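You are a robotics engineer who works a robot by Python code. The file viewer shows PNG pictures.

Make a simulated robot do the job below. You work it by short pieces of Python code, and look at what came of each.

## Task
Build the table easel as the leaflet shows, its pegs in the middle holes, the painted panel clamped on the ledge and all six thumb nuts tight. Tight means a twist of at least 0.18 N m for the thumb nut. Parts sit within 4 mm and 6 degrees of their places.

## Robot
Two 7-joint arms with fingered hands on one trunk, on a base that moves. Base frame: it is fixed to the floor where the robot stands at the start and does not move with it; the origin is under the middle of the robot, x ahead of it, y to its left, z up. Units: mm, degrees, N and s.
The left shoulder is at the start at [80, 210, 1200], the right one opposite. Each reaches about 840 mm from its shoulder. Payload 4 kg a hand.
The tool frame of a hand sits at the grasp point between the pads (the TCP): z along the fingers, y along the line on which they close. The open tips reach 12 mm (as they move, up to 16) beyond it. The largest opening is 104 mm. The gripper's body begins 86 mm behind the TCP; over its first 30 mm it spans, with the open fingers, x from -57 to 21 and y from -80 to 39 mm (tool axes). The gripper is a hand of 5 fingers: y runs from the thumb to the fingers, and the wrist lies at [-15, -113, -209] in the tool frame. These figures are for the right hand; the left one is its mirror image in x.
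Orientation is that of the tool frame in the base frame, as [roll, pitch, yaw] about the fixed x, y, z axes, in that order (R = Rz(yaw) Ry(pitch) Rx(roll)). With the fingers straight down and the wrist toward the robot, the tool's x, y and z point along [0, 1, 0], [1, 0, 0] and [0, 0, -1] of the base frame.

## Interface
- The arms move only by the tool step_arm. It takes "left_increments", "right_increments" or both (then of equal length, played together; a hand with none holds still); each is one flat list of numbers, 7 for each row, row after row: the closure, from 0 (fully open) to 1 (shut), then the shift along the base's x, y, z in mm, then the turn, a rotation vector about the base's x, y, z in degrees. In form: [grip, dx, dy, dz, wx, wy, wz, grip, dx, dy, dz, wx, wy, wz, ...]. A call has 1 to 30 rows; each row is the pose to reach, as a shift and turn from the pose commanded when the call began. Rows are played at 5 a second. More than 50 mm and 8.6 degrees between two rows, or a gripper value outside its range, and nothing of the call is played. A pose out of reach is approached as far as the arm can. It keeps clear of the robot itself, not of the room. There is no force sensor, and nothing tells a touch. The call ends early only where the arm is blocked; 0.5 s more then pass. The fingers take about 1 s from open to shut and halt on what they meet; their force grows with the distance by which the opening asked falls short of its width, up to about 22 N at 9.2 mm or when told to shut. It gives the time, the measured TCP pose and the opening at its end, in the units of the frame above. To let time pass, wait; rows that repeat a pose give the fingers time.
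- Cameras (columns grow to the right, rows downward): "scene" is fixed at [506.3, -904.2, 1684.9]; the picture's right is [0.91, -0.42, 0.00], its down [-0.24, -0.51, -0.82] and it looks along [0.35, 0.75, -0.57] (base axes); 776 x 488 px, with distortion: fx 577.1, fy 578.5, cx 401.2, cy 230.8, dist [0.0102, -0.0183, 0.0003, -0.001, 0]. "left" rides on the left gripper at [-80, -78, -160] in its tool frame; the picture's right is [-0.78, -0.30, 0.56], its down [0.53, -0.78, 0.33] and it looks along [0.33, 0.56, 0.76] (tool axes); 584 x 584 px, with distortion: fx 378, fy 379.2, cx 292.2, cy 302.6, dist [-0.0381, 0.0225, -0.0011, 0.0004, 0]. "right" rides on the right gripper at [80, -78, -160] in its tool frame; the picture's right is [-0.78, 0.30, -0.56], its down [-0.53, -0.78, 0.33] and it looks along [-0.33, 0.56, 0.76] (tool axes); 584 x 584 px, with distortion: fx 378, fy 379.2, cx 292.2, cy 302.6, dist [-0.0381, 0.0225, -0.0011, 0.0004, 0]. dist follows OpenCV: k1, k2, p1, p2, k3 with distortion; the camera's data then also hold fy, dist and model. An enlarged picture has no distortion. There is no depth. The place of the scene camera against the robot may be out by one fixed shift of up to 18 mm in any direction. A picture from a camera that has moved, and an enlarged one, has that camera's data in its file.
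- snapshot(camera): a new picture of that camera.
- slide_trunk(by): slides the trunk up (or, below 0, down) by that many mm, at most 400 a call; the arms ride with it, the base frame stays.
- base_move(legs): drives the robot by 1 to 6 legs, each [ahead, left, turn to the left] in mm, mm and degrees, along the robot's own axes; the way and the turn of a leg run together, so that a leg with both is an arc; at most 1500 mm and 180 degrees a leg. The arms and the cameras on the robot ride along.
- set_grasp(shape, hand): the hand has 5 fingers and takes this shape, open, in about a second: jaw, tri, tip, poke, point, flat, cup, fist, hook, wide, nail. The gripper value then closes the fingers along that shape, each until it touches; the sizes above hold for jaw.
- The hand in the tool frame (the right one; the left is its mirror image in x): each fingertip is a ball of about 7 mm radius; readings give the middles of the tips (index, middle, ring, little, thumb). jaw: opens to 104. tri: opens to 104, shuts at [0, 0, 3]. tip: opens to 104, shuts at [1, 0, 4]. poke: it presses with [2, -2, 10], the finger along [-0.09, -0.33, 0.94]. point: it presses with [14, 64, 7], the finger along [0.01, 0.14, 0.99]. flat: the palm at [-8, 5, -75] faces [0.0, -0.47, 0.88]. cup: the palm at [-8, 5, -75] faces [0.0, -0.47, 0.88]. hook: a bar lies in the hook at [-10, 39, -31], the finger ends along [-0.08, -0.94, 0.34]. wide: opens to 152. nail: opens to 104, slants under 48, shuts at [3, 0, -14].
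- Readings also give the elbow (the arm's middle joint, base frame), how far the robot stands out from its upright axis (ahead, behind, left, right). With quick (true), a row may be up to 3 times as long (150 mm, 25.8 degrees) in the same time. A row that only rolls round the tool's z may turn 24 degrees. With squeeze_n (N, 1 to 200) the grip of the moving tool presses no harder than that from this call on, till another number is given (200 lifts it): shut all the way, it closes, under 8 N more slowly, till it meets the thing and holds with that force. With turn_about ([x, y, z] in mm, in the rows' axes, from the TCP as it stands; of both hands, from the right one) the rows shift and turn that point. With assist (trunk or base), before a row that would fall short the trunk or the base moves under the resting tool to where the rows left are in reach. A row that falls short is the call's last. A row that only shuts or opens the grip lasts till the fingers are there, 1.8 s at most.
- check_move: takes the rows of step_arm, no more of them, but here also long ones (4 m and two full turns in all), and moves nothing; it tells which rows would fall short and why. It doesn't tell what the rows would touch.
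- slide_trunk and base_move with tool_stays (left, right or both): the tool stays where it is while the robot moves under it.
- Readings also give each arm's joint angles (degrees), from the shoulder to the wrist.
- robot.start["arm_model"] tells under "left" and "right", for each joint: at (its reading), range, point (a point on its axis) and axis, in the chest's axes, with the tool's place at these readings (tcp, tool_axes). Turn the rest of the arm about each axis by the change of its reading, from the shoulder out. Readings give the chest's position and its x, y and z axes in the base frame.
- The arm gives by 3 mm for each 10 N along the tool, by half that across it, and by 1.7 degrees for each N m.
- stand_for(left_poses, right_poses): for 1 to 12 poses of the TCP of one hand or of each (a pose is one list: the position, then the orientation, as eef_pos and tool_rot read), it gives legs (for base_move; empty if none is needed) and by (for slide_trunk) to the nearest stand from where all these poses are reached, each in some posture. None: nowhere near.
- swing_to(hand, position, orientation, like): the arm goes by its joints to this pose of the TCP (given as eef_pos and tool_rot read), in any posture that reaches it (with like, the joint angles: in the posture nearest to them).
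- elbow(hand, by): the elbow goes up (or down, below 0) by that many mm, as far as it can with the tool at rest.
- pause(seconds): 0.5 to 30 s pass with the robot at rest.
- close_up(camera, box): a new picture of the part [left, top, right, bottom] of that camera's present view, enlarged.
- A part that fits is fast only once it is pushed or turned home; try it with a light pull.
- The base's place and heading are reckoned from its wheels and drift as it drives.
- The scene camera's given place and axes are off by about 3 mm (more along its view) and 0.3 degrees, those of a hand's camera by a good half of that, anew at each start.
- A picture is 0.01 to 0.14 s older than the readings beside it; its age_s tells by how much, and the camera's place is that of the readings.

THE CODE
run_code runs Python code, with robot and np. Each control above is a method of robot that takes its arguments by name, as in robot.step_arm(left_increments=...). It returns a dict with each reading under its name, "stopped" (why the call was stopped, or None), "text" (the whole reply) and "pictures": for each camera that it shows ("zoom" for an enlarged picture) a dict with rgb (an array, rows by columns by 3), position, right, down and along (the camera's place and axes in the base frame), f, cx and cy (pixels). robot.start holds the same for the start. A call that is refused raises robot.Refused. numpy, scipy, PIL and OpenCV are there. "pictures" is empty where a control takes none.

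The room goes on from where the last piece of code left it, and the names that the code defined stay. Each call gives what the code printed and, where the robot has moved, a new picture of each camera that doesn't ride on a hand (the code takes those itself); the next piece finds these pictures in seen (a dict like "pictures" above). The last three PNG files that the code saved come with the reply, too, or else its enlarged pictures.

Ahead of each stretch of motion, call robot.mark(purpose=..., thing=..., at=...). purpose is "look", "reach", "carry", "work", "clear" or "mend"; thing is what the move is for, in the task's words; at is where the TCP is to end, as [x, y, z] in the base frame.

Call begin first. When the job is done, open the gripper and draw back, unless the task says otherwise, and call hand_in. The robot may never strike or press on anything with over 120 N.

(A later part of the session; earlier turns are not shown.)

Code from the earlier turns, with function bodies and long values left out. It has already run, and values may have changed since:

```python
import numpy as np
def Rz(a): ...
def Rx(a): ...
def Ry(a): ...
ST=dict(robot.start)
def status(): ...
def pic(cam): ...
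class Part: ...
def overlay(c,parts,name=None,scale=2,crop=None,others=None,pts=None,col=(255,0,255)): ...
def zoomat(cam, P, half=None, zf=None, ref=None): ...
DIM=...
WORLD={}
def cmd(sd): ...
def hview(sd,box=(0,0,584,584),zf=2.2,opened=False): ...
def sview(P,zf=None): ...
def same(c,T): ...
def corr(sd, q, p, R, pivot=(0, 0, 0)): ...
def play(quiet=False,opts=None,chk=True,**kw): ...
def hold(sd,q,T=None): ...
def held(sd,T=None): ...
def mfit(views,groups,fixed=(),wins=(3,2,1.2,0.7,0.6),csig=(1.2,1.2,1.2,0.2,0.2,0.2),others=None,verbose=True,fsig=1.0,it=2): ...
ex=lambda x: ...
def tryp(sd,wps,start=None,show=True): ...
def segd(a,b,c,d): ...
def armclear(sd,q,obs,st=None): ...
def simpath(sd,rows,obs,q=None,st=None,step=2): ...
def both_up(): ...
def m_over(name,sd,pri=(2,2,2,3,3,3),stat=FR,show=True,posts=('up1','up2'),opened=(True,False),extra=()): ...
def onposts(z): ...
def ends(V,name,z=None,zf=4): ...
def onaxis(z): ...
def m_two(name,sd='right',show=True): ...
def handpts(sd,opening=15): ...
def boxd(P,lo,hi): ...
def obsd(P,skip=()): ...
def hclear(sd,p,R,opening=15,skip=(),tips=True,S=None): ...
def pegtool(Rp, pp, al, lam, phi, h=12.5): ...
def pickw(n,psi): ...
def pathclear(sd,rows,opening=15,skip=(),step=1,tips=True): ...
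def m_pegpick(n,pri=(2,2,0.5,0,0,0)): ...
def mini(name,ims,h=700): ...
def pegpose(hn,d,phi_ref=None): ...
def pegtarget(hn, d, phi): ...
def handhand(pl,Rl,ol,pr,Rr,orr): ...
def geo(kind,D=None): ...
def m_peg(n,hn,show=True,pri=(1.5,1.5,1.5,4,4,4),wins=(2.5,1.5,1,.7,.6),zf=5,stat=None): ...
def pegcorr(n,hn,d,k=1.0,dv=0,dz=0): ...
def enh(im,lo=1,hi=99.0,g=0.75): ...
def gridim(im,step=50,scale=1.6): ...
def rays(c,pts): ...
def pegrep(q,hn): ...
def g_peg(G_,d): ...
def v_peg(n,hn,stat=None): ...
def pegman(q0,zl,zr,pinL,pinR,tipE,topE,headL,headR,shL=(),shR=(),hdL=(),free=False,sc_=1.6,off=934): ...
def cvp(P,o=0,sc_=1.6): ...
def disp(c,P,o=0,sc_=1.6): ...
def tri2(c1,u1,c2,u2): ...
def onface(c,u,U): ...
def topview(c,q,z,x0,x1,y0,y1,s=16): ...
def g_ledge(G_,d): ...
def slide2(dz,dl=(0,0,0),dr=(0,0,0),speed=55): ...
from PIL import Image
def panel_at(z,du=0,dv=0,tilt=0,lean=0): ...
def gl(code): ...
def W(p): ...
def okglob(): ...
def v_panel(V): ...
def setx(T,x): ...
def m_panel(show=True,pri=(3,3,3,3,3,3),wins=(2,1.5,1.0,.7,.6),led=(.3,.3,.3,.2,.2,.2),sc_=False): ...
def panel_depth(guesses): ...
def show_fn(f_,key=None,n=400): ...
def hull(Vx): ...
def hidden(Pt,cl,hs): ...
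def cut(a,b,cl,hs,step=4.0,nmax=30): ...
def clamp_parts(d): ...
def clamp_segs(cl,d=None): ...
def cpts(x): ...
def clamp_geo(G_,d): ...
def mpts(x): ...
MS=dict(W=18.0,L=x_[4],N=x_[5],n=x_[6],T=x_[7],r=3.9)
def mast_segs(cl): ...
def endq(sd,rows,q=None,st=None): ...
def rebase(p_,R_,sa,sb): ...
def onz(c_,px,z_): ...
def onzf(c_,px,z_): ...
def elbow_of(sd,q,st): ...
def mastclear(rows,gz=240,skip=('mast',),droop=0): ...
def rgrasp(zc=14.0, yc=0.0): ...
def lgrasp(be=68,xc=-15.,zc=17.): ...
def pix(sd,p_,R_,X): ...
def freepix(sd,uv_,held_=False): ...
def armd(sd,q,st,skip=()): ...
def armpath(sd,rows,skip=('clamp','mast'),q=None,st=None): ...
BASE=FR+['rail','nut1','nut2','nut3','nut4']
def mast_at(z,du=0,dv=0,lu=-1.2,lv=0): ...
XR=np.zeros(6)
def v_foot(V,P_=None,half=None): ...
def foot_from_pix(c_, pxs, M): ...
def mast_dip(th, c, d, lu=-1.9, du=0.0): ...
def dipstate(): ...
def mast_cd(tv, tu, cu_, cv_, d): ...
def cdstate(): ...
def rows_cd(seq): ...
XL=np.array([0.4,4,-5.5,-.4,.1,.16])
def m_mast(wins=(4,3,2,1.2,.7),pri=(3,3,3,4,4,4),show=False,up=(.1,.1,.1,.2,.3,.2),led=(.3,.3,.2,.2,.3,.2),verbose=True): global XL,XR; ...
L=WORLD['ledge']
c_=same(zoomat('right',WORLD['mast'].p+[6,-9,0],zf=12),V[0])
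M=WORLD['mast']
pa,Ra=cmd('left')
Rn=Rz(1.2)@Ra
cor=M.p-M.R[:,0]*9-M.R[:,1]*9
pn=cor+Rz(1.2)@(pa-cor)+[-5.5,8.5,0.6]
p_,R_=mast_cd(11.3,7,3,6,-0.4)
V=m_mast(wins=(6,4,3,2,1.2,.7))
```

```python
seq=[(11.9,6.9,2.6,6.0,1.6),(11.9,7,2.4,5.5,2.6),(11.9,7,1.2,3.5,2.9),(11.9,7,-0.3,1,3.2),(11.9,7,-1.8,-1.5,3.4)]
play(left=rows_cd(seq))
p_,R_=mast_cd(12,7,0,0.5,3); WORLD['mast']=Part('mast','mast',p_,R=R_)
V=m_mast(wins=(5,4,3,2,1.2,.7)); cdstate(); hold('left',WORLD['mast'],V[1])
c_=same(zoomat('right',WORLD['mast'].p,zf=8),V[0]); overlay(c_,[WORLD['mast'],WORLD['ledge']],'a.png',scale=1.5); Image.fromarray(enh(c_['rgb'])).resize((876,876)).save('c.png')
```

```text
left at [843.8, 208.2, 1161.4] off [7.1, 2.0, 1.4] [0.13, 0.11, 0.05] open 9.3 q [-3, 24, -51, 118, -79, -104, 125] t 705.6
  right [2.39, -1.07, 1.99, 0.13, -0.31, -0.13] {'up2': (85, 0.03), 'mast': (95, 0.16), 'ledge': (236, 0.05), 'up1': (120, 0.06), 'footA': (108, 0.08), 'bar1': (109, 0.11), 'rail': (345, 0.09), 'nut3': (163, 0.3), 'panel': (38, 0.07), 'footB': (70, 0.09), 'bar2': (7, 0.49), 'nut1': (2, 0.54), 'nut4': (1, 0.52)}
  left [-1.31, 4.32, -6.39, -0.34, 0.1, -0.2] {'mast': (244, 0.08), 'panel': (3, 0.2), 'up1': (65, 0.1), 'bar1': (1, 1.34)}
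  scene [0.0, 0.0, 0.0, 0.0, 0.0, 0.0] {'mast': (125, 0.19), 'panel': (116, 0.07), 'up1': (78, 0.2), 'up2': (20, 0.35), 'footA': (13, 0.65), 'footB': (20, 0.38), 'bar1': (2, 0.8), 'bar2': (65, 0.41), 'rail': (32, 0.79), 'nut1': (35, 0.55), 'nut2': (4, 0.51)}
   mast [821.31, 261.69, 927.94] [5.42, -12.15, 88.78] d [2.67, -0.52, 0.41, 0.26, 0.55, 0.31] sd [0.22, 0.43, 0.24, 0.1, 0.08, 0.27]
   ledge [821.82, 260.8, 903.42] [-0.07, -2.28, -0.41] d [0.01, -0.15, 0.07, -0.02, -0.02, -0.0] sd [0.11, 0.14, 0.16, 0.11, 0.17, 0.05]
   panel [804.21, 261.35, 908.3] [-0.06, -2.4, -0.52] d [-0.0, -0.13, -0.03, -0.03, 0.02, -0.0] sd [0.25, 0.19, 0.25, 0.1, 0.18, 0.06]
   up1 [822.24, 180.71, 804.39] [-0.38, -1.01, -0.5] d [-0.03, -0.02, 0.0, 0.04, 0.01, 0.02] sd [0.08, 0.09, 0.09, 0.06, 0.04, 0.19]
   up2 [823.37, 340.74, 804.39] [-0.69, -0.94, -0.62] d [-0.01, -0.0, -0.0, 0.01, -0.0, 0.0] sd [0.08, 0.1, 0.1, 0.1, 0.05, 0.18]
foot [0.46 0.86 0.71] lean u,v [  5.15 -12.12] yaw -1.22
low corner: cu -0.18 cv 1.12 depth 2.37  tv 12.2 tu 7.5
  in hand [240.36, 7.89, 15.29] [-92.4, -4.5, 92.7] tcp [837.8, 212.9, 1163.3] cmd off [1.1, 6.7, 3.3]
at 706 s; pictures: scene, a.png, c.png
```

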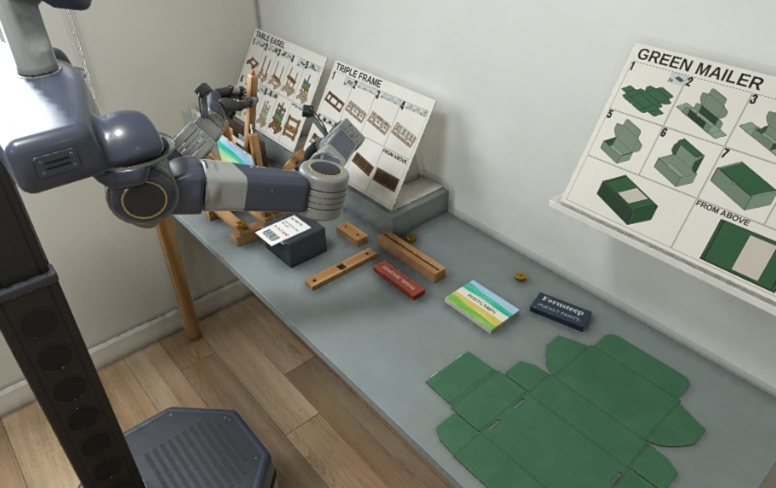

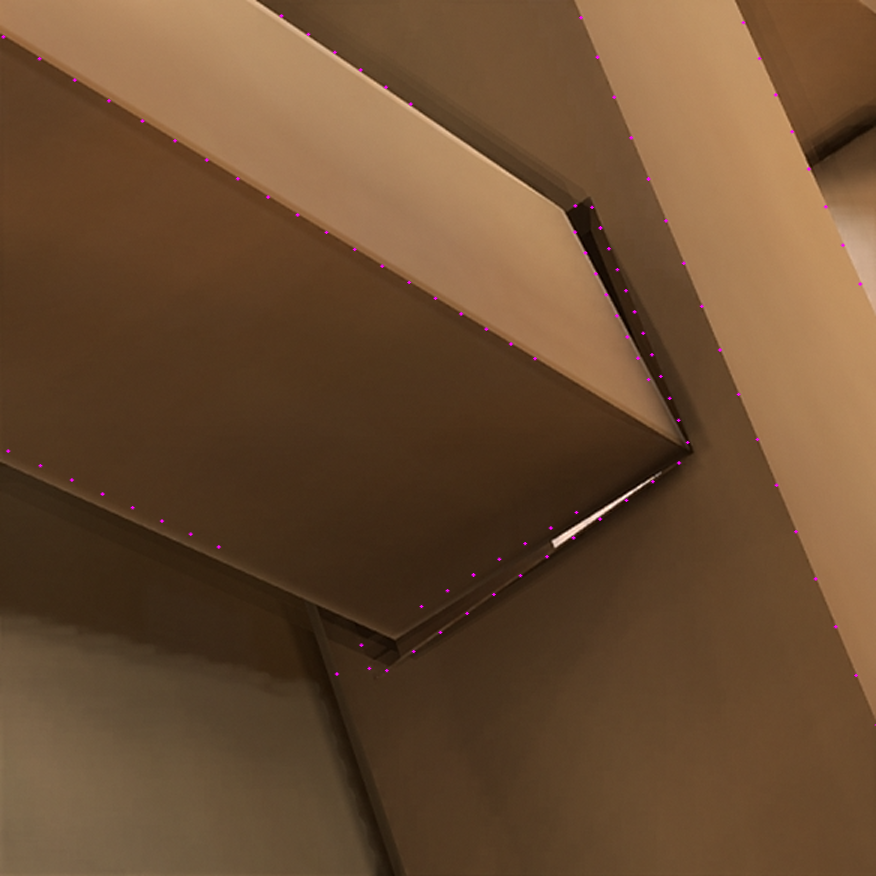

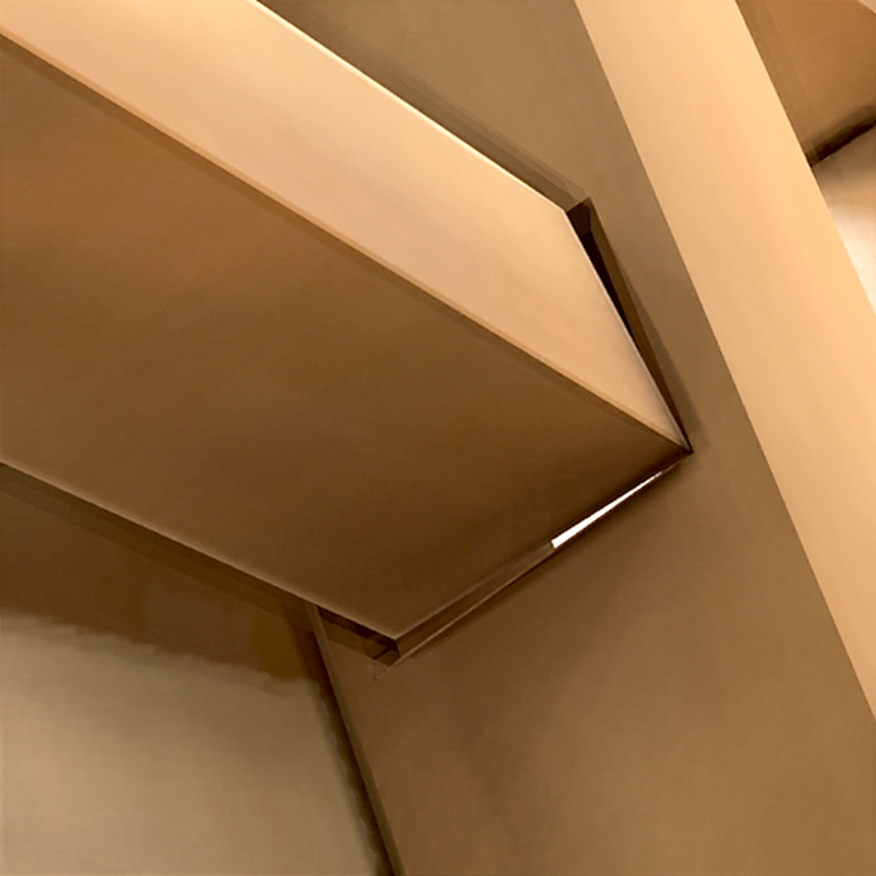

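```python
def rows_cd2(seq):
    # grip point follows the mast's axis; the extra offsets only turn the hand about the grip (preload)
    out=[]
    for tv,tu,d,pv_,pu_ in seq:
        p_,R_=corr('left',WORLD['mast'],*mast_cd(tv,tu,-0.2,1.0,d)); out.append((p_,Ry(-pu_)@Rx(-pv_)@R_,1.0))
    return out
seq=[(12,7.3,3.5,0,0),(10.5,6.4,4.3,0.3,0.1),(8.5,5.2,5.0,0.7,0.3),(6.5,4,5.7,1.1,0.4),(4.5,2.9,6.6,1.4,0.5),(2.5,1.8,7.8,1.7,0.6),(1,1.1,9.4,2.0,0.6),(0,0.8,11.5,2.2,0.6)]
play(left=rows_cd2(seq))
p_,R_=mast_cd(0,0.8,0,0,10.5); WORLD['mast']=Part('mast','mast',p_,R=R_)
V=m_mast(wins=(5,4,3,2,1.2,.7),show=True); cdstate(); hold('left',WORLD['mast'],V[1])
c_=same(zoomat('right',WORLD['mast'].p,zf=5),V[0]); Image.fromarray(enh(c_['rgb'])).resize((876,876)).save('a.png')
```

```text
left at [816.3, 258.9, 1155.2] off [7.0, 1.8, 0.6] [0.32, 0.4, 0.32] open 9.3 q [4, 12, -50, 129, -79, -96, 138] t 707.5
  right [2.3, -1.13, 2.09, 0.12, -0.29, -0.13] {'up2': (84, 0.03), 'mast': (66, 0.09), 'ledge': (246, 0.04), 'up1': (122, 0.09), 'footA': (108, 0.09), 'bar1': (110, 0.07), 'rail': (339, 0.09), 'nut3': (164, 0.3), 'panel': (38, 0.06), 'footB': (69, 0.08), 'bar2': (7, 0.36), 'nut1': (1, 0.63), 'nut4': (1, 0.3)}
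  left [-2.46, 3.58, -6.0, -0.18, 0.13, -0.0] {'up2': (12, 0.08), 'mast': (244, 0.07), 'panel': (8, 0.07), 'up1': (31, 0.19)}
  scene [0.0, 0.0, 0.0, 0.0, 0.0, 0.0] {'mast': (130, 0.18), 'panel': (135, 0.08), 'up1': (62, 0.12), 'up2': (40, 0.3), 'footA': (13, 0.63), 'footB': (19, 0.38), 'bar1': (2, 0.44), 'bar2': (63, 0.39), 'rail': (36, 0.78), 'nut1': (40, 0.55), 'nut2': (6, 0.92)}
   mast [820.49, 262.96, 916.42] [-1.28, -0.45, 89.81] d [0.03, -0.05, -0.4, 0.52, 0.2, 0.22] sd [0.19, 0.37, 0.22, 0.12, 0.05, 0.27]
   ledge [821.81, 260.45, 903.5] [-0.03, -2.28, -0.41] d [-0.01, -0.35, 0.07, 0.04, -0.01, -0.0] sd [0.1, 0.14, 0.17, 0.11, 0.17, 0.05]
   panel [804.22, 260.99, 908.42] [-0.02, -2.92, -0.53] d [0.01, -0.36, 0.12, 0.04, -0.53, -0.0] sd [0.24, 0.17, 0.23, 0.08, 0.16, 0.05]
   up1 [822.25, 180.75, 804.39] [-0.18, -1.02, -0.53] d [0.01, -0.03, -0.0, 0.2, -0.01, -0.02] sd [0.08, 0.09, 0.09, 0.06, 0.04, 0.18]
   up2 [823.38, 340.75, 804.38] [-0.66, -0.94, -0.62] d [0.0, 0.0, -0.01, 0.03, -0.01, 0.0] sd [0.08, 0.1, 0.1, 0.08, 0.04, 0.18]
foot [ -0.82   2.49 -10.83] lean u,v [-1.28 -0.44] yaw -0.19
low corner: cu 0.79 cv 2.53 depth 11.06  tv 0.5 tu 1.0
  in hand [239.94, 17.23, 13.55] [-92.1, -4.5, 94.9] tcp [810.3, 263.4, 1157.1] cmd off [1.0, 6.3, 2.5]
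at 708 s; pictures: scene, b.png, c.png, a.png
```

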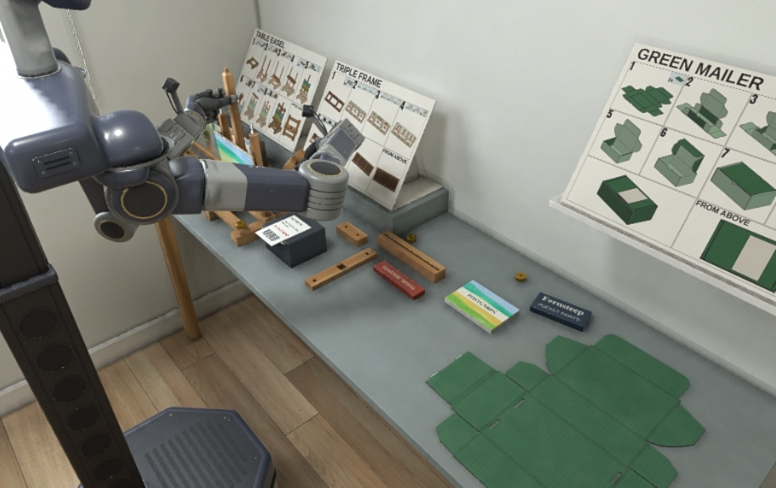

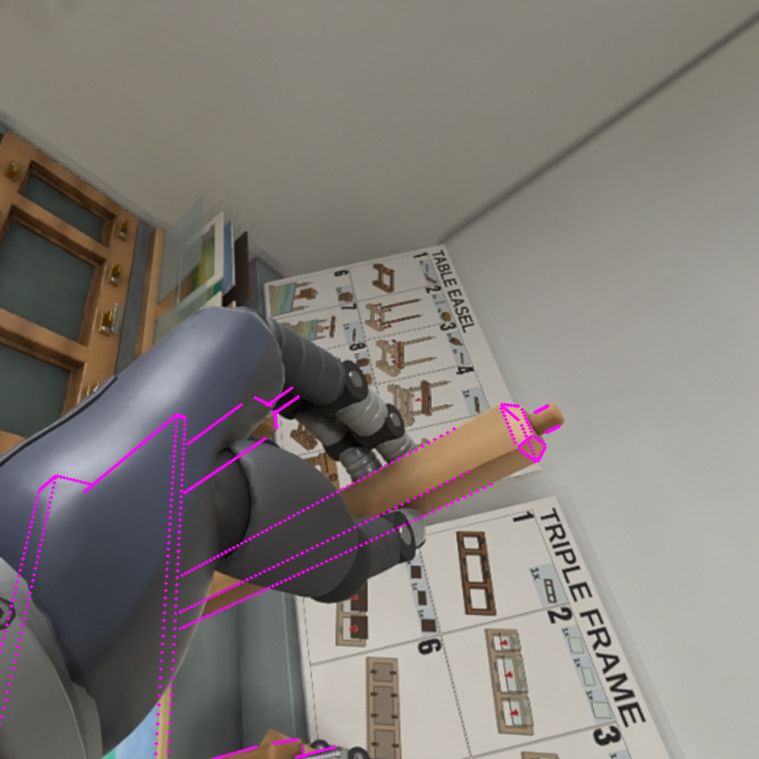

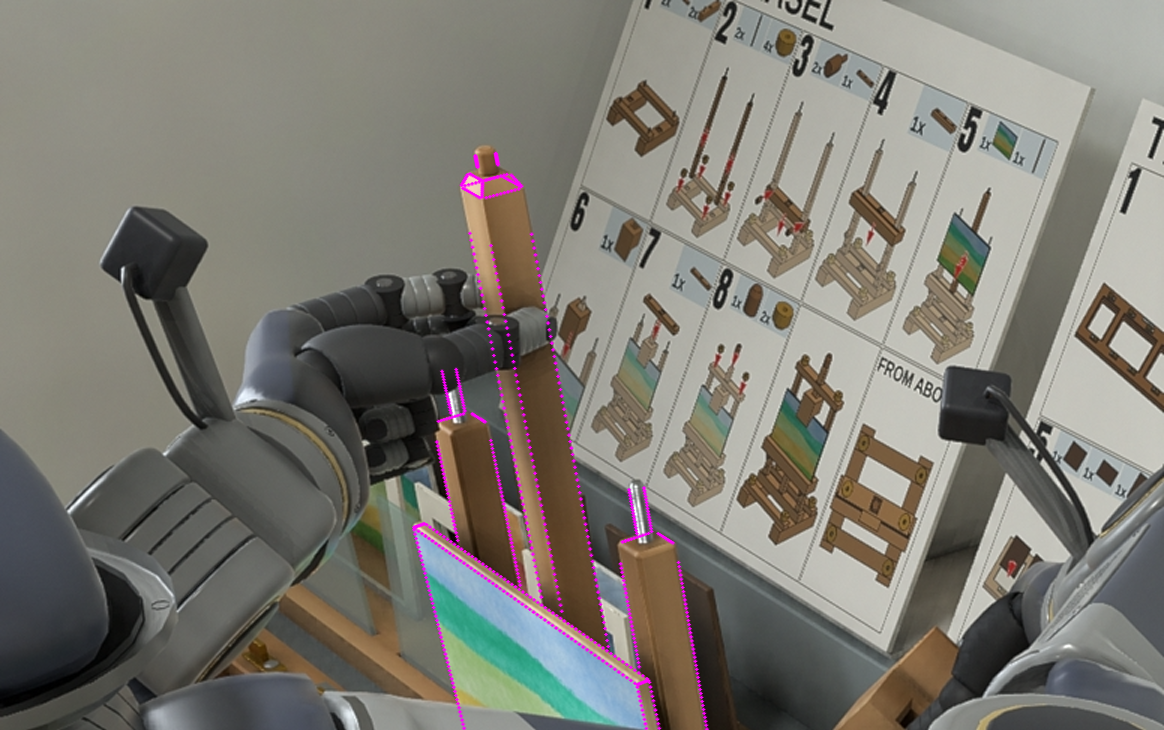

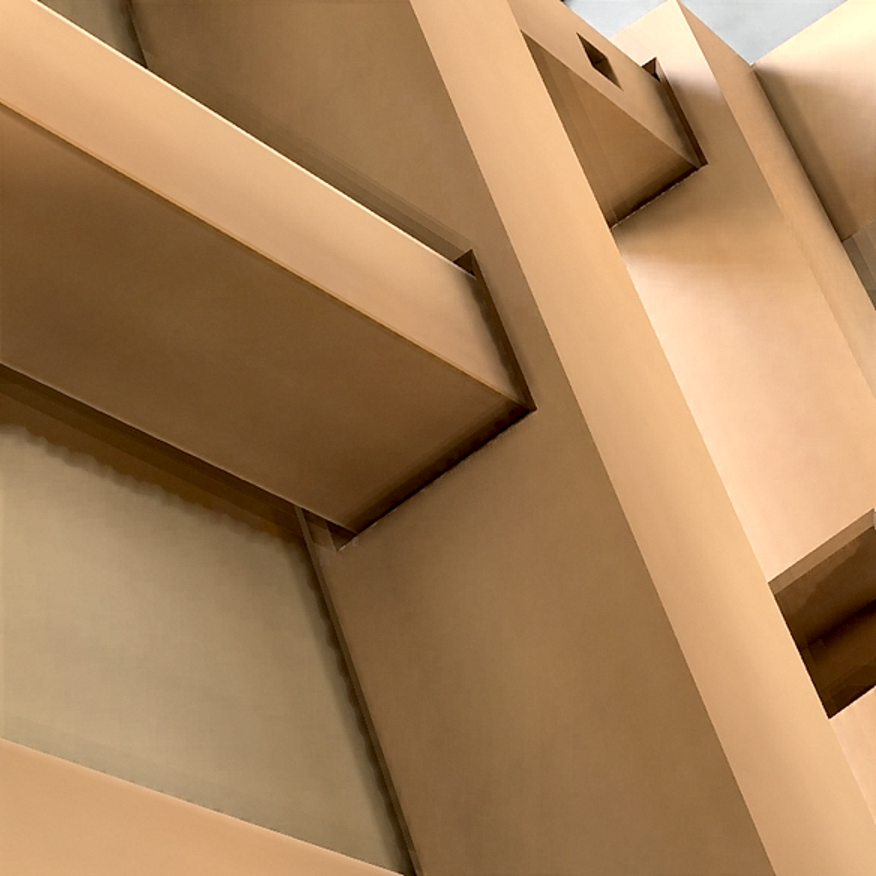

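```python
M=WORLD['mast']; gp=M.p+M.R[:,2]*240; print(gp)
pa,Ra=cmd('left')
def mast_line(zf):
    L=WORLD['ledge']; h_=L.p+L.R@[0,0,DIM['ledge']['H']]; s_=WORLD['rail'].p+[0,0,19.8]
    ax=(h_-s_)/np.linalg.norm(h_-s_); f_=s_+ax*(zf-s_[2])/ax[2]; return f_,ax
f_,ax=mast_line(853.5); g2=f_+ax*240; print(f_,g2)
pb=pa+(g2-gp)+[0,0.3,0]; Rb=Rx(3.0)@Rz(-0.2)@Ra
rl=tryp('left',[(pb,Rb,1,45,5)])
play(left=rl)
WORLD['mast']=Part('mast','mast',f_,R=Ry(-1.2)@Rz(89.6))
V=m_mast(wins=(4,3,2,1.2,.7)); hold('left',WORLD['mast'],V[1]); print(WORLD['mast'].p-WORLD['rail'].p-[0,0,19.8])
c_=same(zoomat('right',WORLD['mast'].p,zf=8),V[0]); overlay(c_,[WORLD['mast'],WORLD['ledge'],WORLD['rail']],'a.png',scale=1.5); Image.fromarray(enh(c_['rgb'])).resize((876,876)).save('c.png')
```

```text
[ 815.13  261.11 1156.36]
[822.41 260.78 853.5 ] [ 817.39  259.78 1093.45]
8 every row is in reach
left at [818.6, 257.3, 1092.7] off [7.0, 1.2, 1.0] [0.1, 0.01, 0.13] open 9.3 q [8, -6, -47, 122, -88, -80, 153] t 709.5
  right [1.81, -1.03, 1.9, 0.13, -0.18, -0.09] {'up2': (81, 0.04), 'mast': (96, 0.24), 'ledge': (249, 0.05), 'up1': (117, 0.11), 'footA': (104, 0.08), 'bar1': (111, 0.08), 'rail': (330, 0.08), 'nut3': (163, 0.32), 'panel': (38, 0.05), 'footB': (69, 0.06), 'bar2': (7, 0.34), 'nut1': (2, 0.5), 'nut4': (1, 0.04)}
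  left [-0.45, 4.56, -5.18, -0.26, 0.3, 0.41] {'up2': (39, 0.1), 'mast': (59, 0.31), 'panel': (56, 0.07), 'up1': (36, 0.34)}
  scene [0.0, 0.0, 0.0, 0.0, 0.0, 0.0] {'mast': (98, 0.34), 'panel': (110, 0.08), 'up1': (62, 0.12), 'up2': (8, 1.07), 'footA': (13, 0.68), 'footB': (18, 0.41), 'bar1': (2, 0.75), 'bar2': (63, 0.39), 'rail': (35, 0.87), 'nut1': (40, 0.56), 'nut2': (6, 0.5)}
   mast [822.07, 260.54, 851.87] [-0.84, 0.32, 89.59] d [1.2, 1.13, -1.61, -0.33, 0.37, -0.01] sd [0.17, 0.33, 0.2, 0.12, 0.06, 0.44]
   ledge [822.1, 260.51, 903.61] [-0.01, -2.05, -0.3] d [0.28, 0.05, 0.11, 0.03, 0.24, 0.11] sd [0.11, 0.14, 0.17, 0.11, 0.17, 0.05]
   panel [804.41, 261.2, 908.5] [-0.04, -2.78, -0.44] d [0.18, 0.22, 0.08, -0.02, 0.14, 0.08] sd [0.25, 0.18, 0.25, 0.09, 0.18, 0.06]
   up1 [822.24, 180.73, 804.37] [-0.29, -0.83, -0.53] d [0.05, 0.02, -0.03, -0.11, 0.19, -0.0] sd [0.08, 0.09, 0.09, 0.06, 0.04, 0.19]
   up2 [823.33, 340.8, 804.38] [-0.5, -0.78, -0.61] d [0.01, -0.01, -0.0, 0.15, 0.16, 0.02] sd [0.08, 0.1, 0.1, 0.11, 0.06, 0.18]
foot [ -1.87   0.04 -75.51] lean u,v [-0.83  0.33] yaw -0.41
  in hand [240.79, 3.61, 9.72] [-91.3, -4.3, 90.9] tcp [814.1, 261.4, 1092.7] cmd off [2.5, 5.3, 1.0]
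[-0.4  -0.25  1.85]
at 710 s; pictures: scene, a.png, c.png
```

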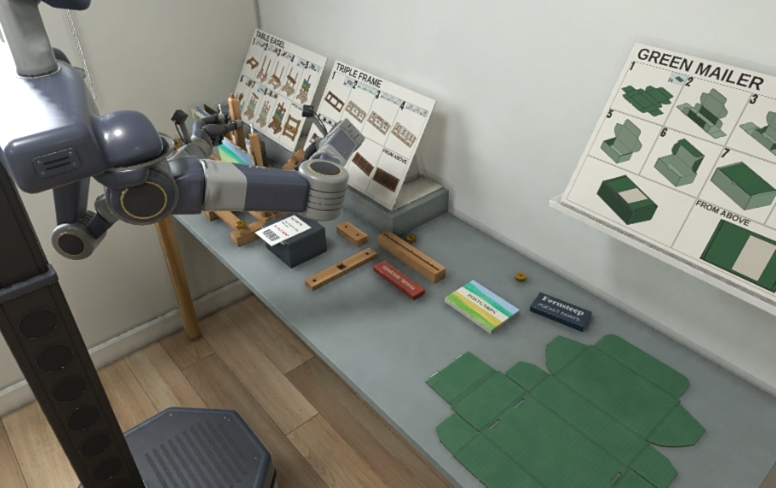

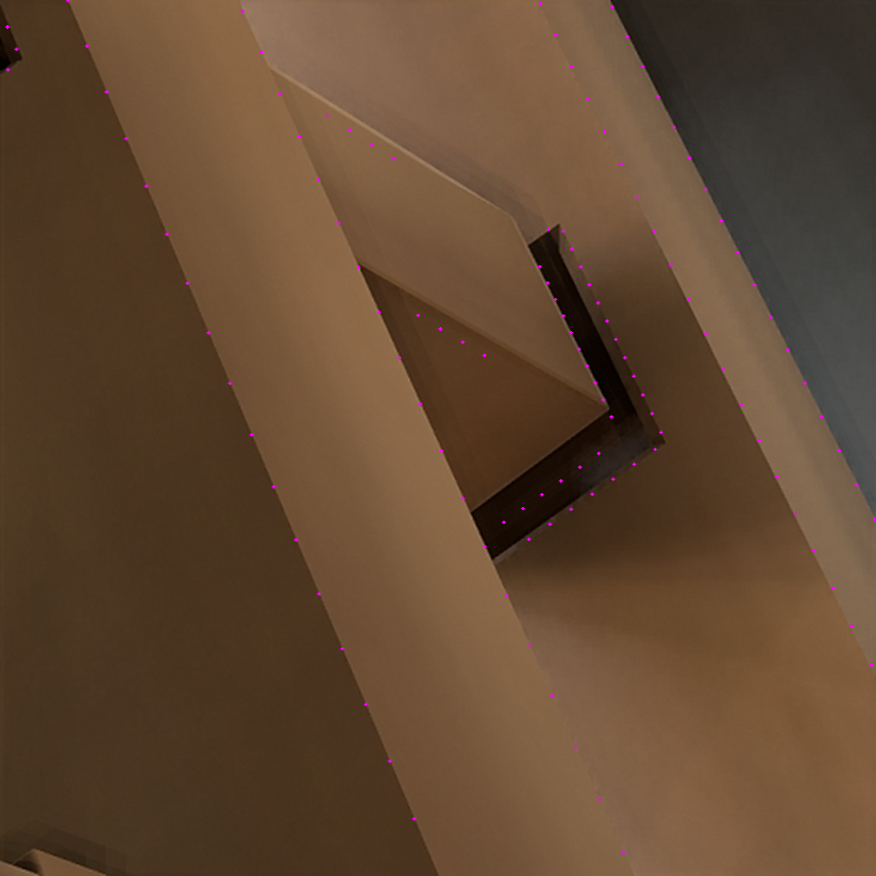

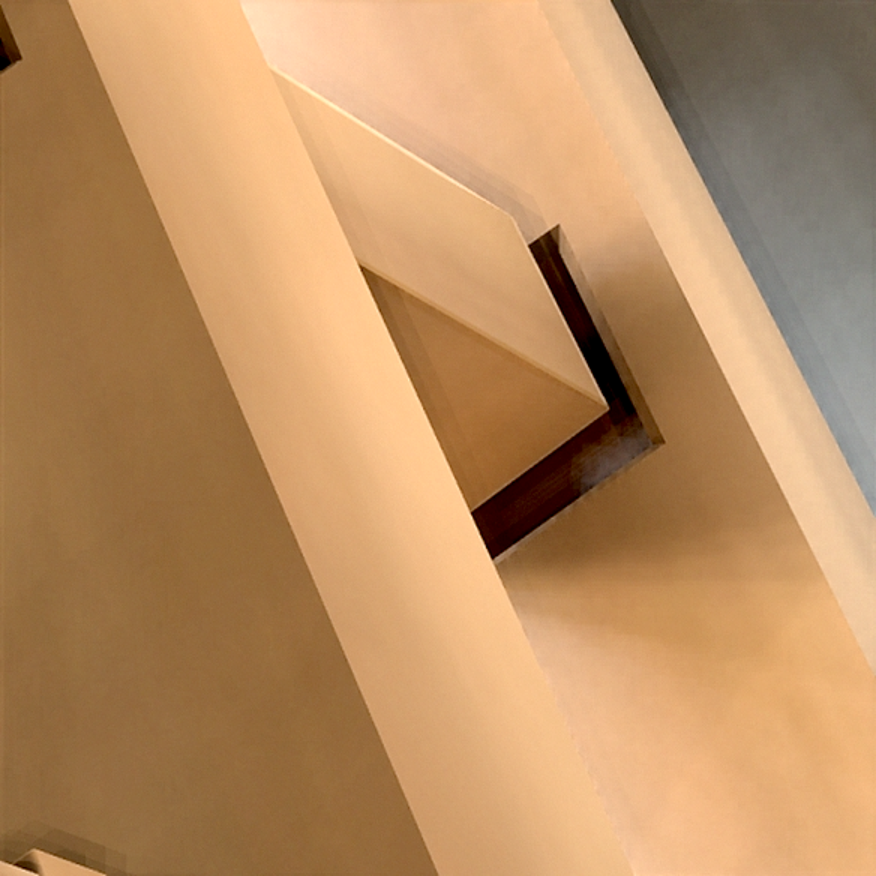

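```python
import inspect,time
print(status())
print(WORLD.keys())
for k,v in WORLD.items():
    try: print(k,v)
    except Exception as e: print(k,e)
```

```text
left [ 818.63  257.33 1092.7 ] rot [-68.65 -71.04  73.46] open 9.3 tri q [8, -6, -47, 122, -88, -80, 153] elb [410.0, 281.0, 925.0]
right [928.35 159.87 964.8 ] rot [42.55 19.6  33.92] open 43.1 tri q [15, 76, -89, 55, 124, -49, 0] elb [733.0, -240.0, 1147.0]
stand [ 374.98   61.84    0.05 1219.2 ] t 709.5
None
dict_keys(['footA', 'footB', 'bar1', 'bar2', 'rail', 'top', 'ledge', 'up1', 'up2', 'mast', 'nut1', 'nut2', 'nut3', 'nut4', 'nut5', 'nut6', 'holder', 'panel', 'pegblock', 'peg1', 'peg2', 'printer', 'brush', 'cards', 'paints', 'clamp', 'fin'])
footA footA p=[823.21, 340.78, 799.95] yaw=0.01 zaxis=[0.0, 0.0]
footB footB p=[821.74, 180.66, 799.95] yaw=-0.29 zaxis=[0.0, 0.0]
bar1 bar1 p=[896.38, 259.8, 829.79] yaw=-0.43 zaxis=[0.0, 0.0]
bar2 bar2 p=[748.22, 261.68, 829.79] yaw=-0.68 zaxis=[0.0, 0.0]
rail rail p=[822.48, 260.8, 830.22] yaw=-0.43 zaxis=[0.5, -0.1]
top top p=[864.24, -89.01, 800.01] yaw=90.04 zaxis=[-0.0, -0.0]
ledge ledge p=[822.1, 260.51, 903.61] yaw=-0.30 zaxis=[-2.0, 0.0]
up1 up1 p=[822.24, 180.73, 804.37] yaw=-0.53 zaxis=[-0.8, 0.3]
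up2 up2 p=[823.33, 340.8, 804.38] yaw=-0.61 zaxis=[-0.8, 0.5]
mast mast p=[822.07, 260.54, 851.87] yaw=89.59 zaxis=[-0.8, 0.3]
nut1 nut1 p=[748.48, 180.96, 841.94] yaw=23.89 zaxis=[0.0, 0.0]
nut2 nut2 p=[749.79, 340.7, 841.94] yaw=13.49 zaxis=[0.0, 0.0]
nut3 nut3 p=[898.19, 340.87, 841.94] yaw=19.55 zaxis=[0.0, 0.0]
nut4 nut4 p=[896.88, 180.36, 841.94] yaw=33.44 zaxis=[0.0, 0.0]
nut5 nut5 p=[1164.42, -402.15, 799.95] yaw=7.21 zaxis=[-0.0, -0.0]
nut6 nut6 p=[1076.38, -109.58, 799.95] yaw=7.22 zaxis=[-0.0, 0.0]
holder holder p=[1016.69, -170.18, 799.94] yaw=0.10 zaxis=[0.0, -0.0]
panel panel p=[804.41, 261.2, 908.5] yaw=-0.44 zaxis=[-2.8, 0.1]
pegblock pegblock p=[968.9, 6.8, 799.95] yaw=0.10 zaxis=[0.0, 0.0]
peg1 peg1 p=[814.91, 340.55, 895.85] yaw=5.07 zaxis=[-1.0, 0.005, 0.004]
peg2 peg2 p=[813.08, 180.64, 895.86] yaw=30.58 zaxis=[-1.0, 0.003, 0.004]
printer printer p=[828.28, 58.6, 799.95] yaw=0.47 zaxis=[0.0, 0.0]
brush brush p=[938.61, -213.75, 799.95] yaw=-0.08 zaxis=[0.0, 0.0]
cards cards p=[1018.8, -407.39, 800.2] yaw=-0.04 zaxis=[-0.0, 0.0]
paints paints p=[1136.18, -536.43, 800.11] yaw=15.07 zaxis=[-0.0, 0.0]
clamp clamp p=[921.48, 151.59, 973.5] yaw=-140.22 zaxis=[-0.51, 0.521, -0.684]
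fin fin p=[970.33, 381.12, 799.95] yaw=0.00 zaxis=[0.0, 0.0]
at 710 s; pictures: none, as the robot has not moved
```

```python
show_fn(m_mast)
r=m_mast(show=True)
print(r)
print(mast_line(850))
print(DIM)
```

```text
[[ 79,  78,  71],
        [ 80,  79,  72],
        [ 78,  76,  70],
        ...,
        [134, 136, 131],
        [134, 135, 131],
        [138, 139, 135]],

       [[ 77,  76,  69],
        [ 78,  77,  70],
        [ 79,  78,  71],
        ...,
        [133, 136, 131],
        [133, 135, 130],
        [135, 136, 132]]], shape=(487, 776, 3), dtype=uint8), 'cam': 'scene', 'fl': array([[[147.25, 147.23, 138.16],
        [147.4 , 147.38, 138.09],
        [147.7 , 147.59, 137.7 ],
        ...,
        [179.63, 182.27, 175.43],
        [179.12, 182.07, 175.35],
        [178.77, 181.96, 175.5 ]],

       [[147.14, 147.  , 137.84],
        [147.29, 147.21, 137.81],
        [147.7 , 147.57, 137.63],
        ...,
        [179.92, 182.32, 175.6 ],
        [179.37, 182.05, 175.5 ],
        [179.1 , 181.94, 175.7 ]],

       [[147.14, 146.65, 137.25],
        [147.27, 146.96, 137.25],
        [147.55, 147.41, 137.19],
        ...,
        [180.01, 182.37, 175.82],
        [179.4 , 181.68, 175.66],
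        [179.16, 181.42, 175.86]],

       ...,

       [[ 79.44,  78.42,  71.77],
        [ 79.63,  78.55,  71.62],
        [ 79.65,  78.46,  71.3 ],
        ...,
        [140.07, 141.57, 137.69],
        [141.46, 142.94, 139.77],
        [142.98, 144.64, 141.75]],

       [[ 79.01,  77.98,  71.12],
        [ 79.12,  77.98,  71.12],
        [ 78.98,  77.55,  70.87],
        ...,
        [135.71, 137.75, 133.16],
        [138.13, 139.59, 135.49],
        [140.22, 141.51, 137.65]],

       [[ 78.49,  77.46,  70.51],
        [ 78.67,  77.54,  70.67],
        [ 78.66,  77.21,  70.65],
        ...,
        [133.7 , 136.16, 131.32],
        [134.86, 136.51, 132.05],
        [135.94, 137.25, 133.03]]], shape=(487, 776, 3), dtype=float32), 'wood': array([[False, False, False, ..., False, False, False],
       [False, False, False, ..., False, False, False],
       [False, False, False, ..., False, False, False],
       ...,
       [False, False, False, ..., False, False, False],
       [False, False, False, ..., False, False, False],
       [False, False, False, ..., False, False, False]], shape=(487, 776))}, {'position': array([  231.98, -1019.73,  1682.35]), 'right': array([ 0.75, -0.66,  0.  ]), 'down': array([-0.37, -0.42, -0.83]), 'along': array([ 0.55,  0.62, -0.57]), 'f': 2889.7, 'cx': 1175.1, 'cy': 399.8, 'age_s': 0.089, 'rgb': array([[[ 37,  37,  37],
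        [ 36,  36,  35],
        [ 37,  39,  35],
        ...,
        [169, 174, 174],
        [165, 170, 171],
        [165, 169, 171]],

       [[ 33,  32,  33],
        [ 33,  34,  33],
        [ 37,  39,  36],
        ...,
        [165, 171, 170],
        [163, 168, 169],
        [162, 167, 168]],

       [[ 33,  33,  32],
        [ 35,  37,  35],
        [ 30,  32,  30],
        ...,
        [165, 171, 169],
        [156, 161, 161],
        [155, 160, 160]],

       ...,

       [[ 75,  54,  29],
        [ 75,  54,  30],
        [ 75,  54,  30],
        ...,
        [ 33,  36,  36],
        [ 35,  37,  37],
        [ 33,  36,  36]],

       [[ 75,  55,  30],
        [ 74,  54,  29],
        [ 74,  53,  30],
        ...,
        [ 34,  36,  37],
        [ 34,  36,  37],
        [ 33,  35,  36]],

       [[ 74,  54,  29],
        [ 73,  54,  30],
        [ 72,  52,  29],
        ...,
        [ 34,  35,  36],
        [ 33,  34,  35],
        [ 35,  36,  36]]], shape=(487, 776, 3), dtype=uint8), 'cam': 'scene', 'fl': array([[[ 34.88,  34.99,  34.57],
        [ 35.18,  35.87,  34.56],
        [ 35.76,  37.38,  34.71],
        ...,
        [166.88, 172.24, 171.85],
        [164.46, 169.47, 170.14],
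        [163.58, 168.35, 169.49]],

       [[ 34.06,  34.39,  33.79],
        [ 34.15,  35.1 ,  33.74],
        [ 33.38,  35.12,  32.67],
        ...,
        [165.69, 171.24, 170.55],
        [162.56, 167.69, 168.02],
        [161.42, 166.33, 167.08]],

       [[ 33.1 ,  34.23,  32.82],
        [ 31.69,  33.32,  31.48],
        [ 27.31,  29.36,  27.09],
        ...,
        [163.18, 168.76, 167.72],
        [158.3 , 163.4 , 162.98],
        [156.68, 161.54, 161.37]],

       ...,

       [[ 75.04,  54.31,  29.71],
        [ 74.79,  54.04,  29.73],
        [ 74.17,  53.21,  29.47],
        ...,
        [ 33.47,  36.11,  36.31],
        [ 33.71,  36.11,  36.35],
        [ 33.65,  36.  ,  36.24]],

       [[ 74.4 ,  54.23,  29.53],
        [ 74.14,  53.86,  29.56],
        [ 73.74,  52.94,  29.6 ],
        ...,
        [ 33.56,  35.66,  36.26],
        [ 33.78,  35.69,  36.37],
        [ 33.71,  35.62,  36.25]],

       [[ 74.  ,  54.16,  29.5 ],
        [ 73.65,  53.73,  29.52],
        [ 73.25,  52.74,  29.58],
        ...,
        [ 33.65,  35.31,  36.13],
        [ 33.73,  35.26,  36.1 ],
        [ 33.79,  35.31,  36.02]]], shape=(487, 776, 3), dtype=float32), 'wood': array([[False, False, False, ..., False, False, False],
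       [False, False, False, ..., False, False, False],
       [False, False, False, ..., False, False, False],
       ...,
       [ True,  True,  True, ..., False, False, False],
       [ True,  True,  True, ..., False, False, False],
       [ True,  True,  True, ..., False, False, False]], shape=(487, 776))}]]
(array([822.48, 260.8 , 850.  ]), array([-0.02, -0.  ,  1.  ]))
{'foot': {'L': np.float64(200.42573153758678), 'W': np.float64(35.99982536710595), 'H': np.float64(29.838949149584977), 'S': np.float64(148.39371658380065), 'r': np.float64(2.931856157084901), 'T': np.float64(25.00004372201412), 'M': np.float64(20.906149720818043)}, 'bar': {'L': np.float64(196.38080327289862), 'W': np.float64(27.897167704485547), 'H': np.float64(11.45053007547283), 'S': np.float64(160.5654232821634), 'r': np.float64(3.6085280611783)}, 'rail': {'L': np.float64(196.59174969117214), 'W': np.float64(32.20831360694835), 'H': np.float64(19.828086468444027), 'S': np.float64(160.50550667889345), 'M': np.float64(20.980776495595542), 'C': np.float64(20.71529674896405)}, 'top': {'L': np.float64(196.34099185210394), 'W': np.float64(32.192514603158145), 'H': np.float64(13.80673846386269), 'S': np.float64(160.62369838870387), 'M': np.float64(11.322064831736588), 'C': np.float64(22.46904280691149)}, 'ledge': {'L': np.float64(212.47000581497804), 'F': 39.95, 'K': 14.1, 'H': np.float64(23.80072860924165), 'S': 160.3, 'M': 20.9, 'C': 20.9, 'G': 16.07, 'GW': 7.65, 'GL': 204.8}, 'up': {'W': 17.0, 'L': 279.5, 'r': np.float64(2.928641599201745), 'T': np.float64(28.00000008398409), 'h': np.float64(91.32169152472768), 'dh': np.float64(30.17390675784156), 'M': np.float64(6.66772451554915)}, 'mast': {'W': 17.6, 'L': 294.8, 'N': np.float64(5.739883195573632), 'r': np.float64(3.841407223119716), 'T': np.float64(9.588105894578495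)}, 'nut': {'r': np.float64(12.74035210844312), 'H': np.float64(13.57975864450905), 'H0': np.float64(4.072654640677634), 'rh': np.float64(3.234725092044533)}, 'peg': {'r': np.float64(7.32081657842403), 'H': 21.3, 'rp': 2.95, 'T': 18.0, 'c': 1.57, 'c0': 0.6}, 'fin': {'r': np.float64(10.832780303992665), 'H': np.float64(16.000000000001307)}, 'clamp': {'W': np.float64(51.830137647571306), 'F': np.float64(19.857946024491827), 'K': np.float64(15.606032786078067), 'H': np.float64(31.455510402704235), 'M': np.float64(22.560171289797015)}, 'printer': {'W': np.float64(106.72816881880975), 'L': np.float64(118.31599687750865), 'H': np.float64(73.8133905835904)}, 'holder': {'W': np.float64(35.83899598705353), 'L': np.float64(212.52920691091785), 'H': np.float64(30.007575767453616)}, 'panel': {'W': 5.5, 'L': np.float64(198.7850154667474), 'H': 127.8}, 'pegblock': {'W': np.float64(36.07701532351627), 'L': np.float64(90.13330290790044), 'H': np.float64(21.664688775520634)}, 'brush': {'W': np.float64(35.48729017252364), 'L': np.float64(147.9518835668894), 'H': np.float64(13.811354579140243)}, 'cards': {'W': np.float64(95.62114061759969), 'L': np.float64(139.90650490145092), 'H': np.float64(12.890796951854858)}, 'paints': {'W': np.float64(57.526589211974354), 'L': np.float64(121.68308530624482), 'H': np.float64(14.655372873069899)}}
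at 710 s; pictures: a.png, b.png, c.png
```

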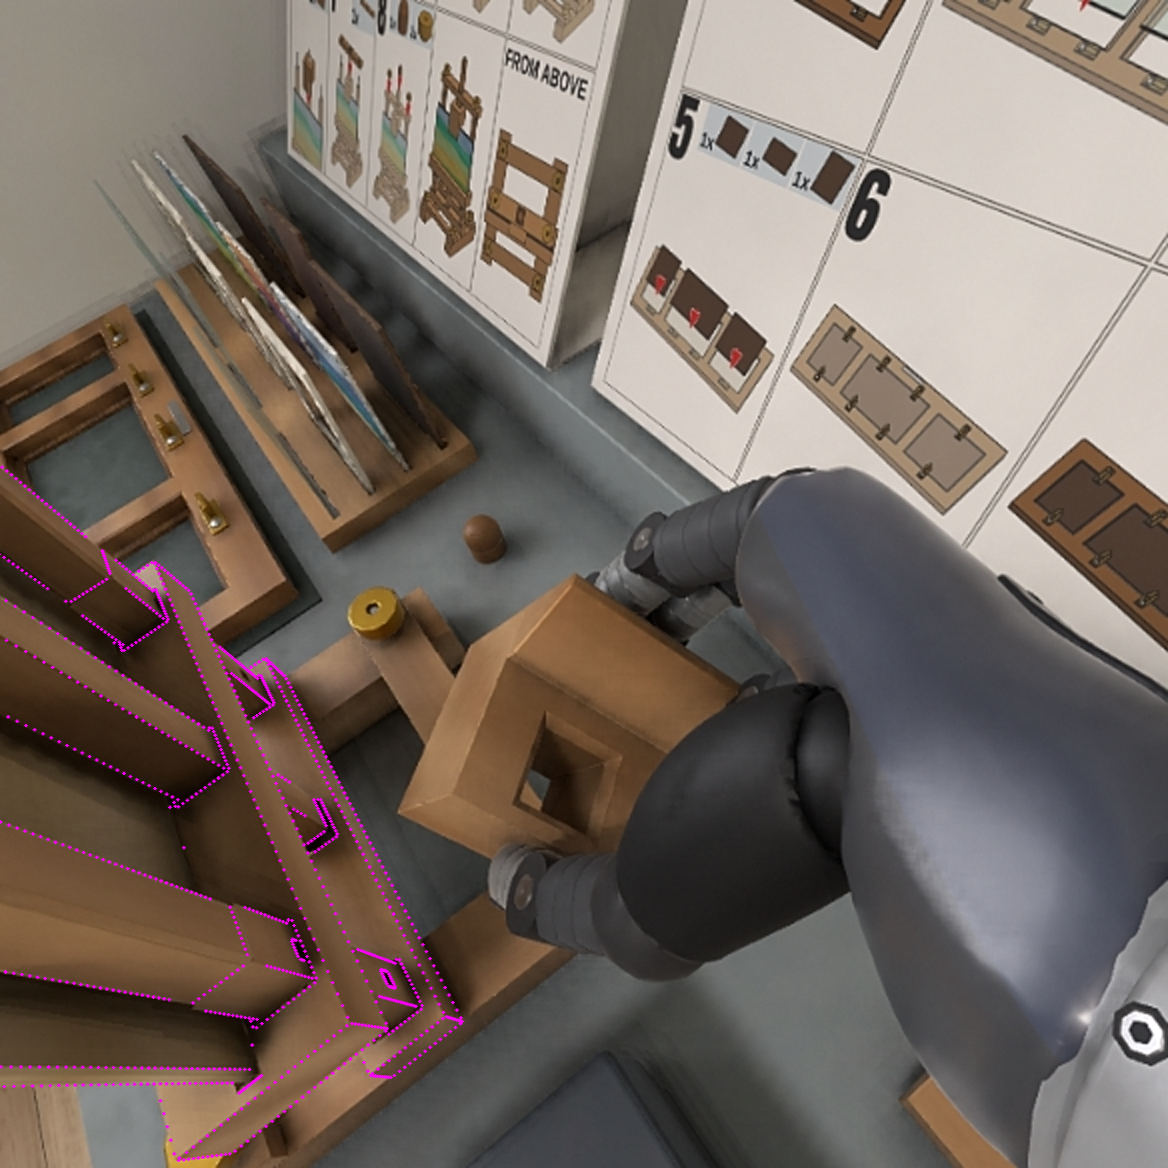

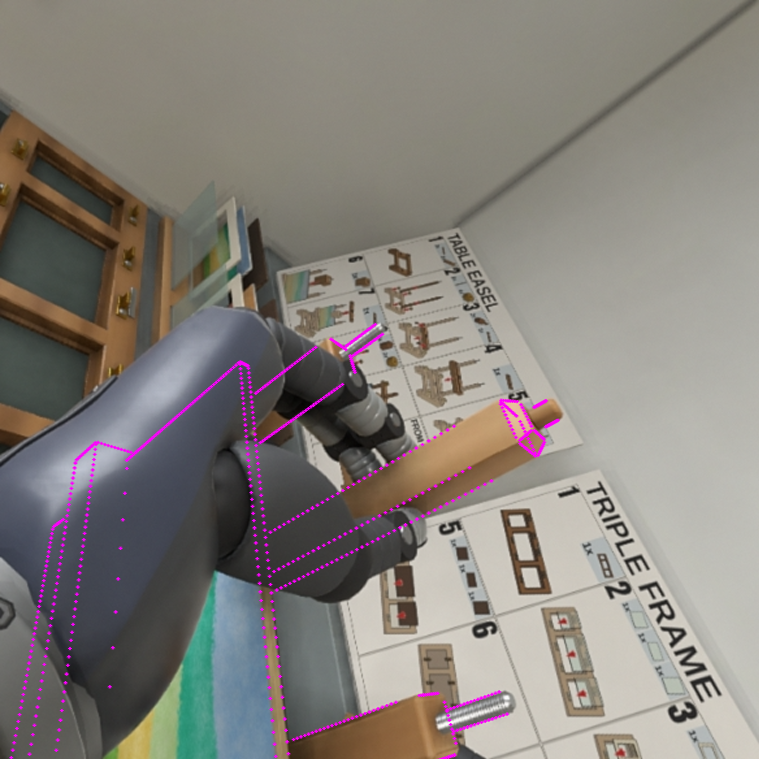

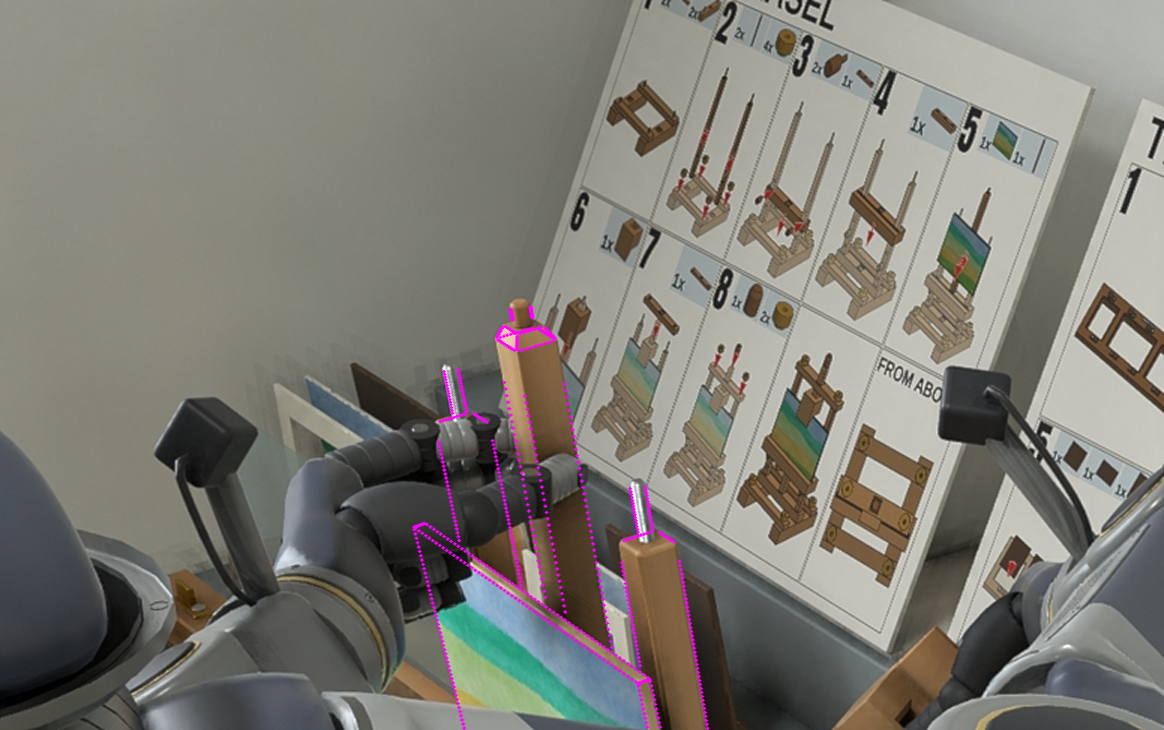

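```python
_=show_fn(v_foot)
print(WORLD['mast'], cmd('left') if callable(cmd) else cmd)
z=zoomat('right',np.array([822.5,260.8,852]),zf=6)
from PIL import Image
Image.fromarray(enh(z['rgb']) if False else z['rgb']).resize((900,900),Image.LANCZOS).save('a.png')
z2=sview(np.array([822.5,260.8,860]),6)
Image.fromarray(z2['rgb']).save('b.png')
```

```text
v_foot (V, P_=None, half=None) P_ to L1 WORLD 'mast' BINARY_SUBSCR p to L2 P_ P_ same + NULL zoomat + NULL 'right' P_ 5 ('zf',) CALL_KW V 0 BINARY_SUBSCR CALL c_ overlay + NULL c_ WORLD 'mast' BINARY_SUBSCR WORLD 'ledge' BINARY_SUBSCR WORLD 'rail' BINARY_SUBSCR BUILD_LIST 'a.png' 1.5 ('scale',) CALL_KW Image fromarray + NULL|self enh + NULL c_ 'rgb' BINARY_SUBSCR CALL CALL resize + NULL|self (876, 876) CALL save + NULL|self 'b.png' CALL None
mast p=[822.42, 263.05, 852.98] yaw=89.10 zaxis=[-1.1, -0.8] (array([ 811.59,  256.09, 1091.72]), array([[-0.  , -0.06,  1.  ],
       [-0.03,  1.  ,  0.06],
       [-1.  , -0.03, -0.  ]]))
at 710 s; pictures: a.png, b.png
```

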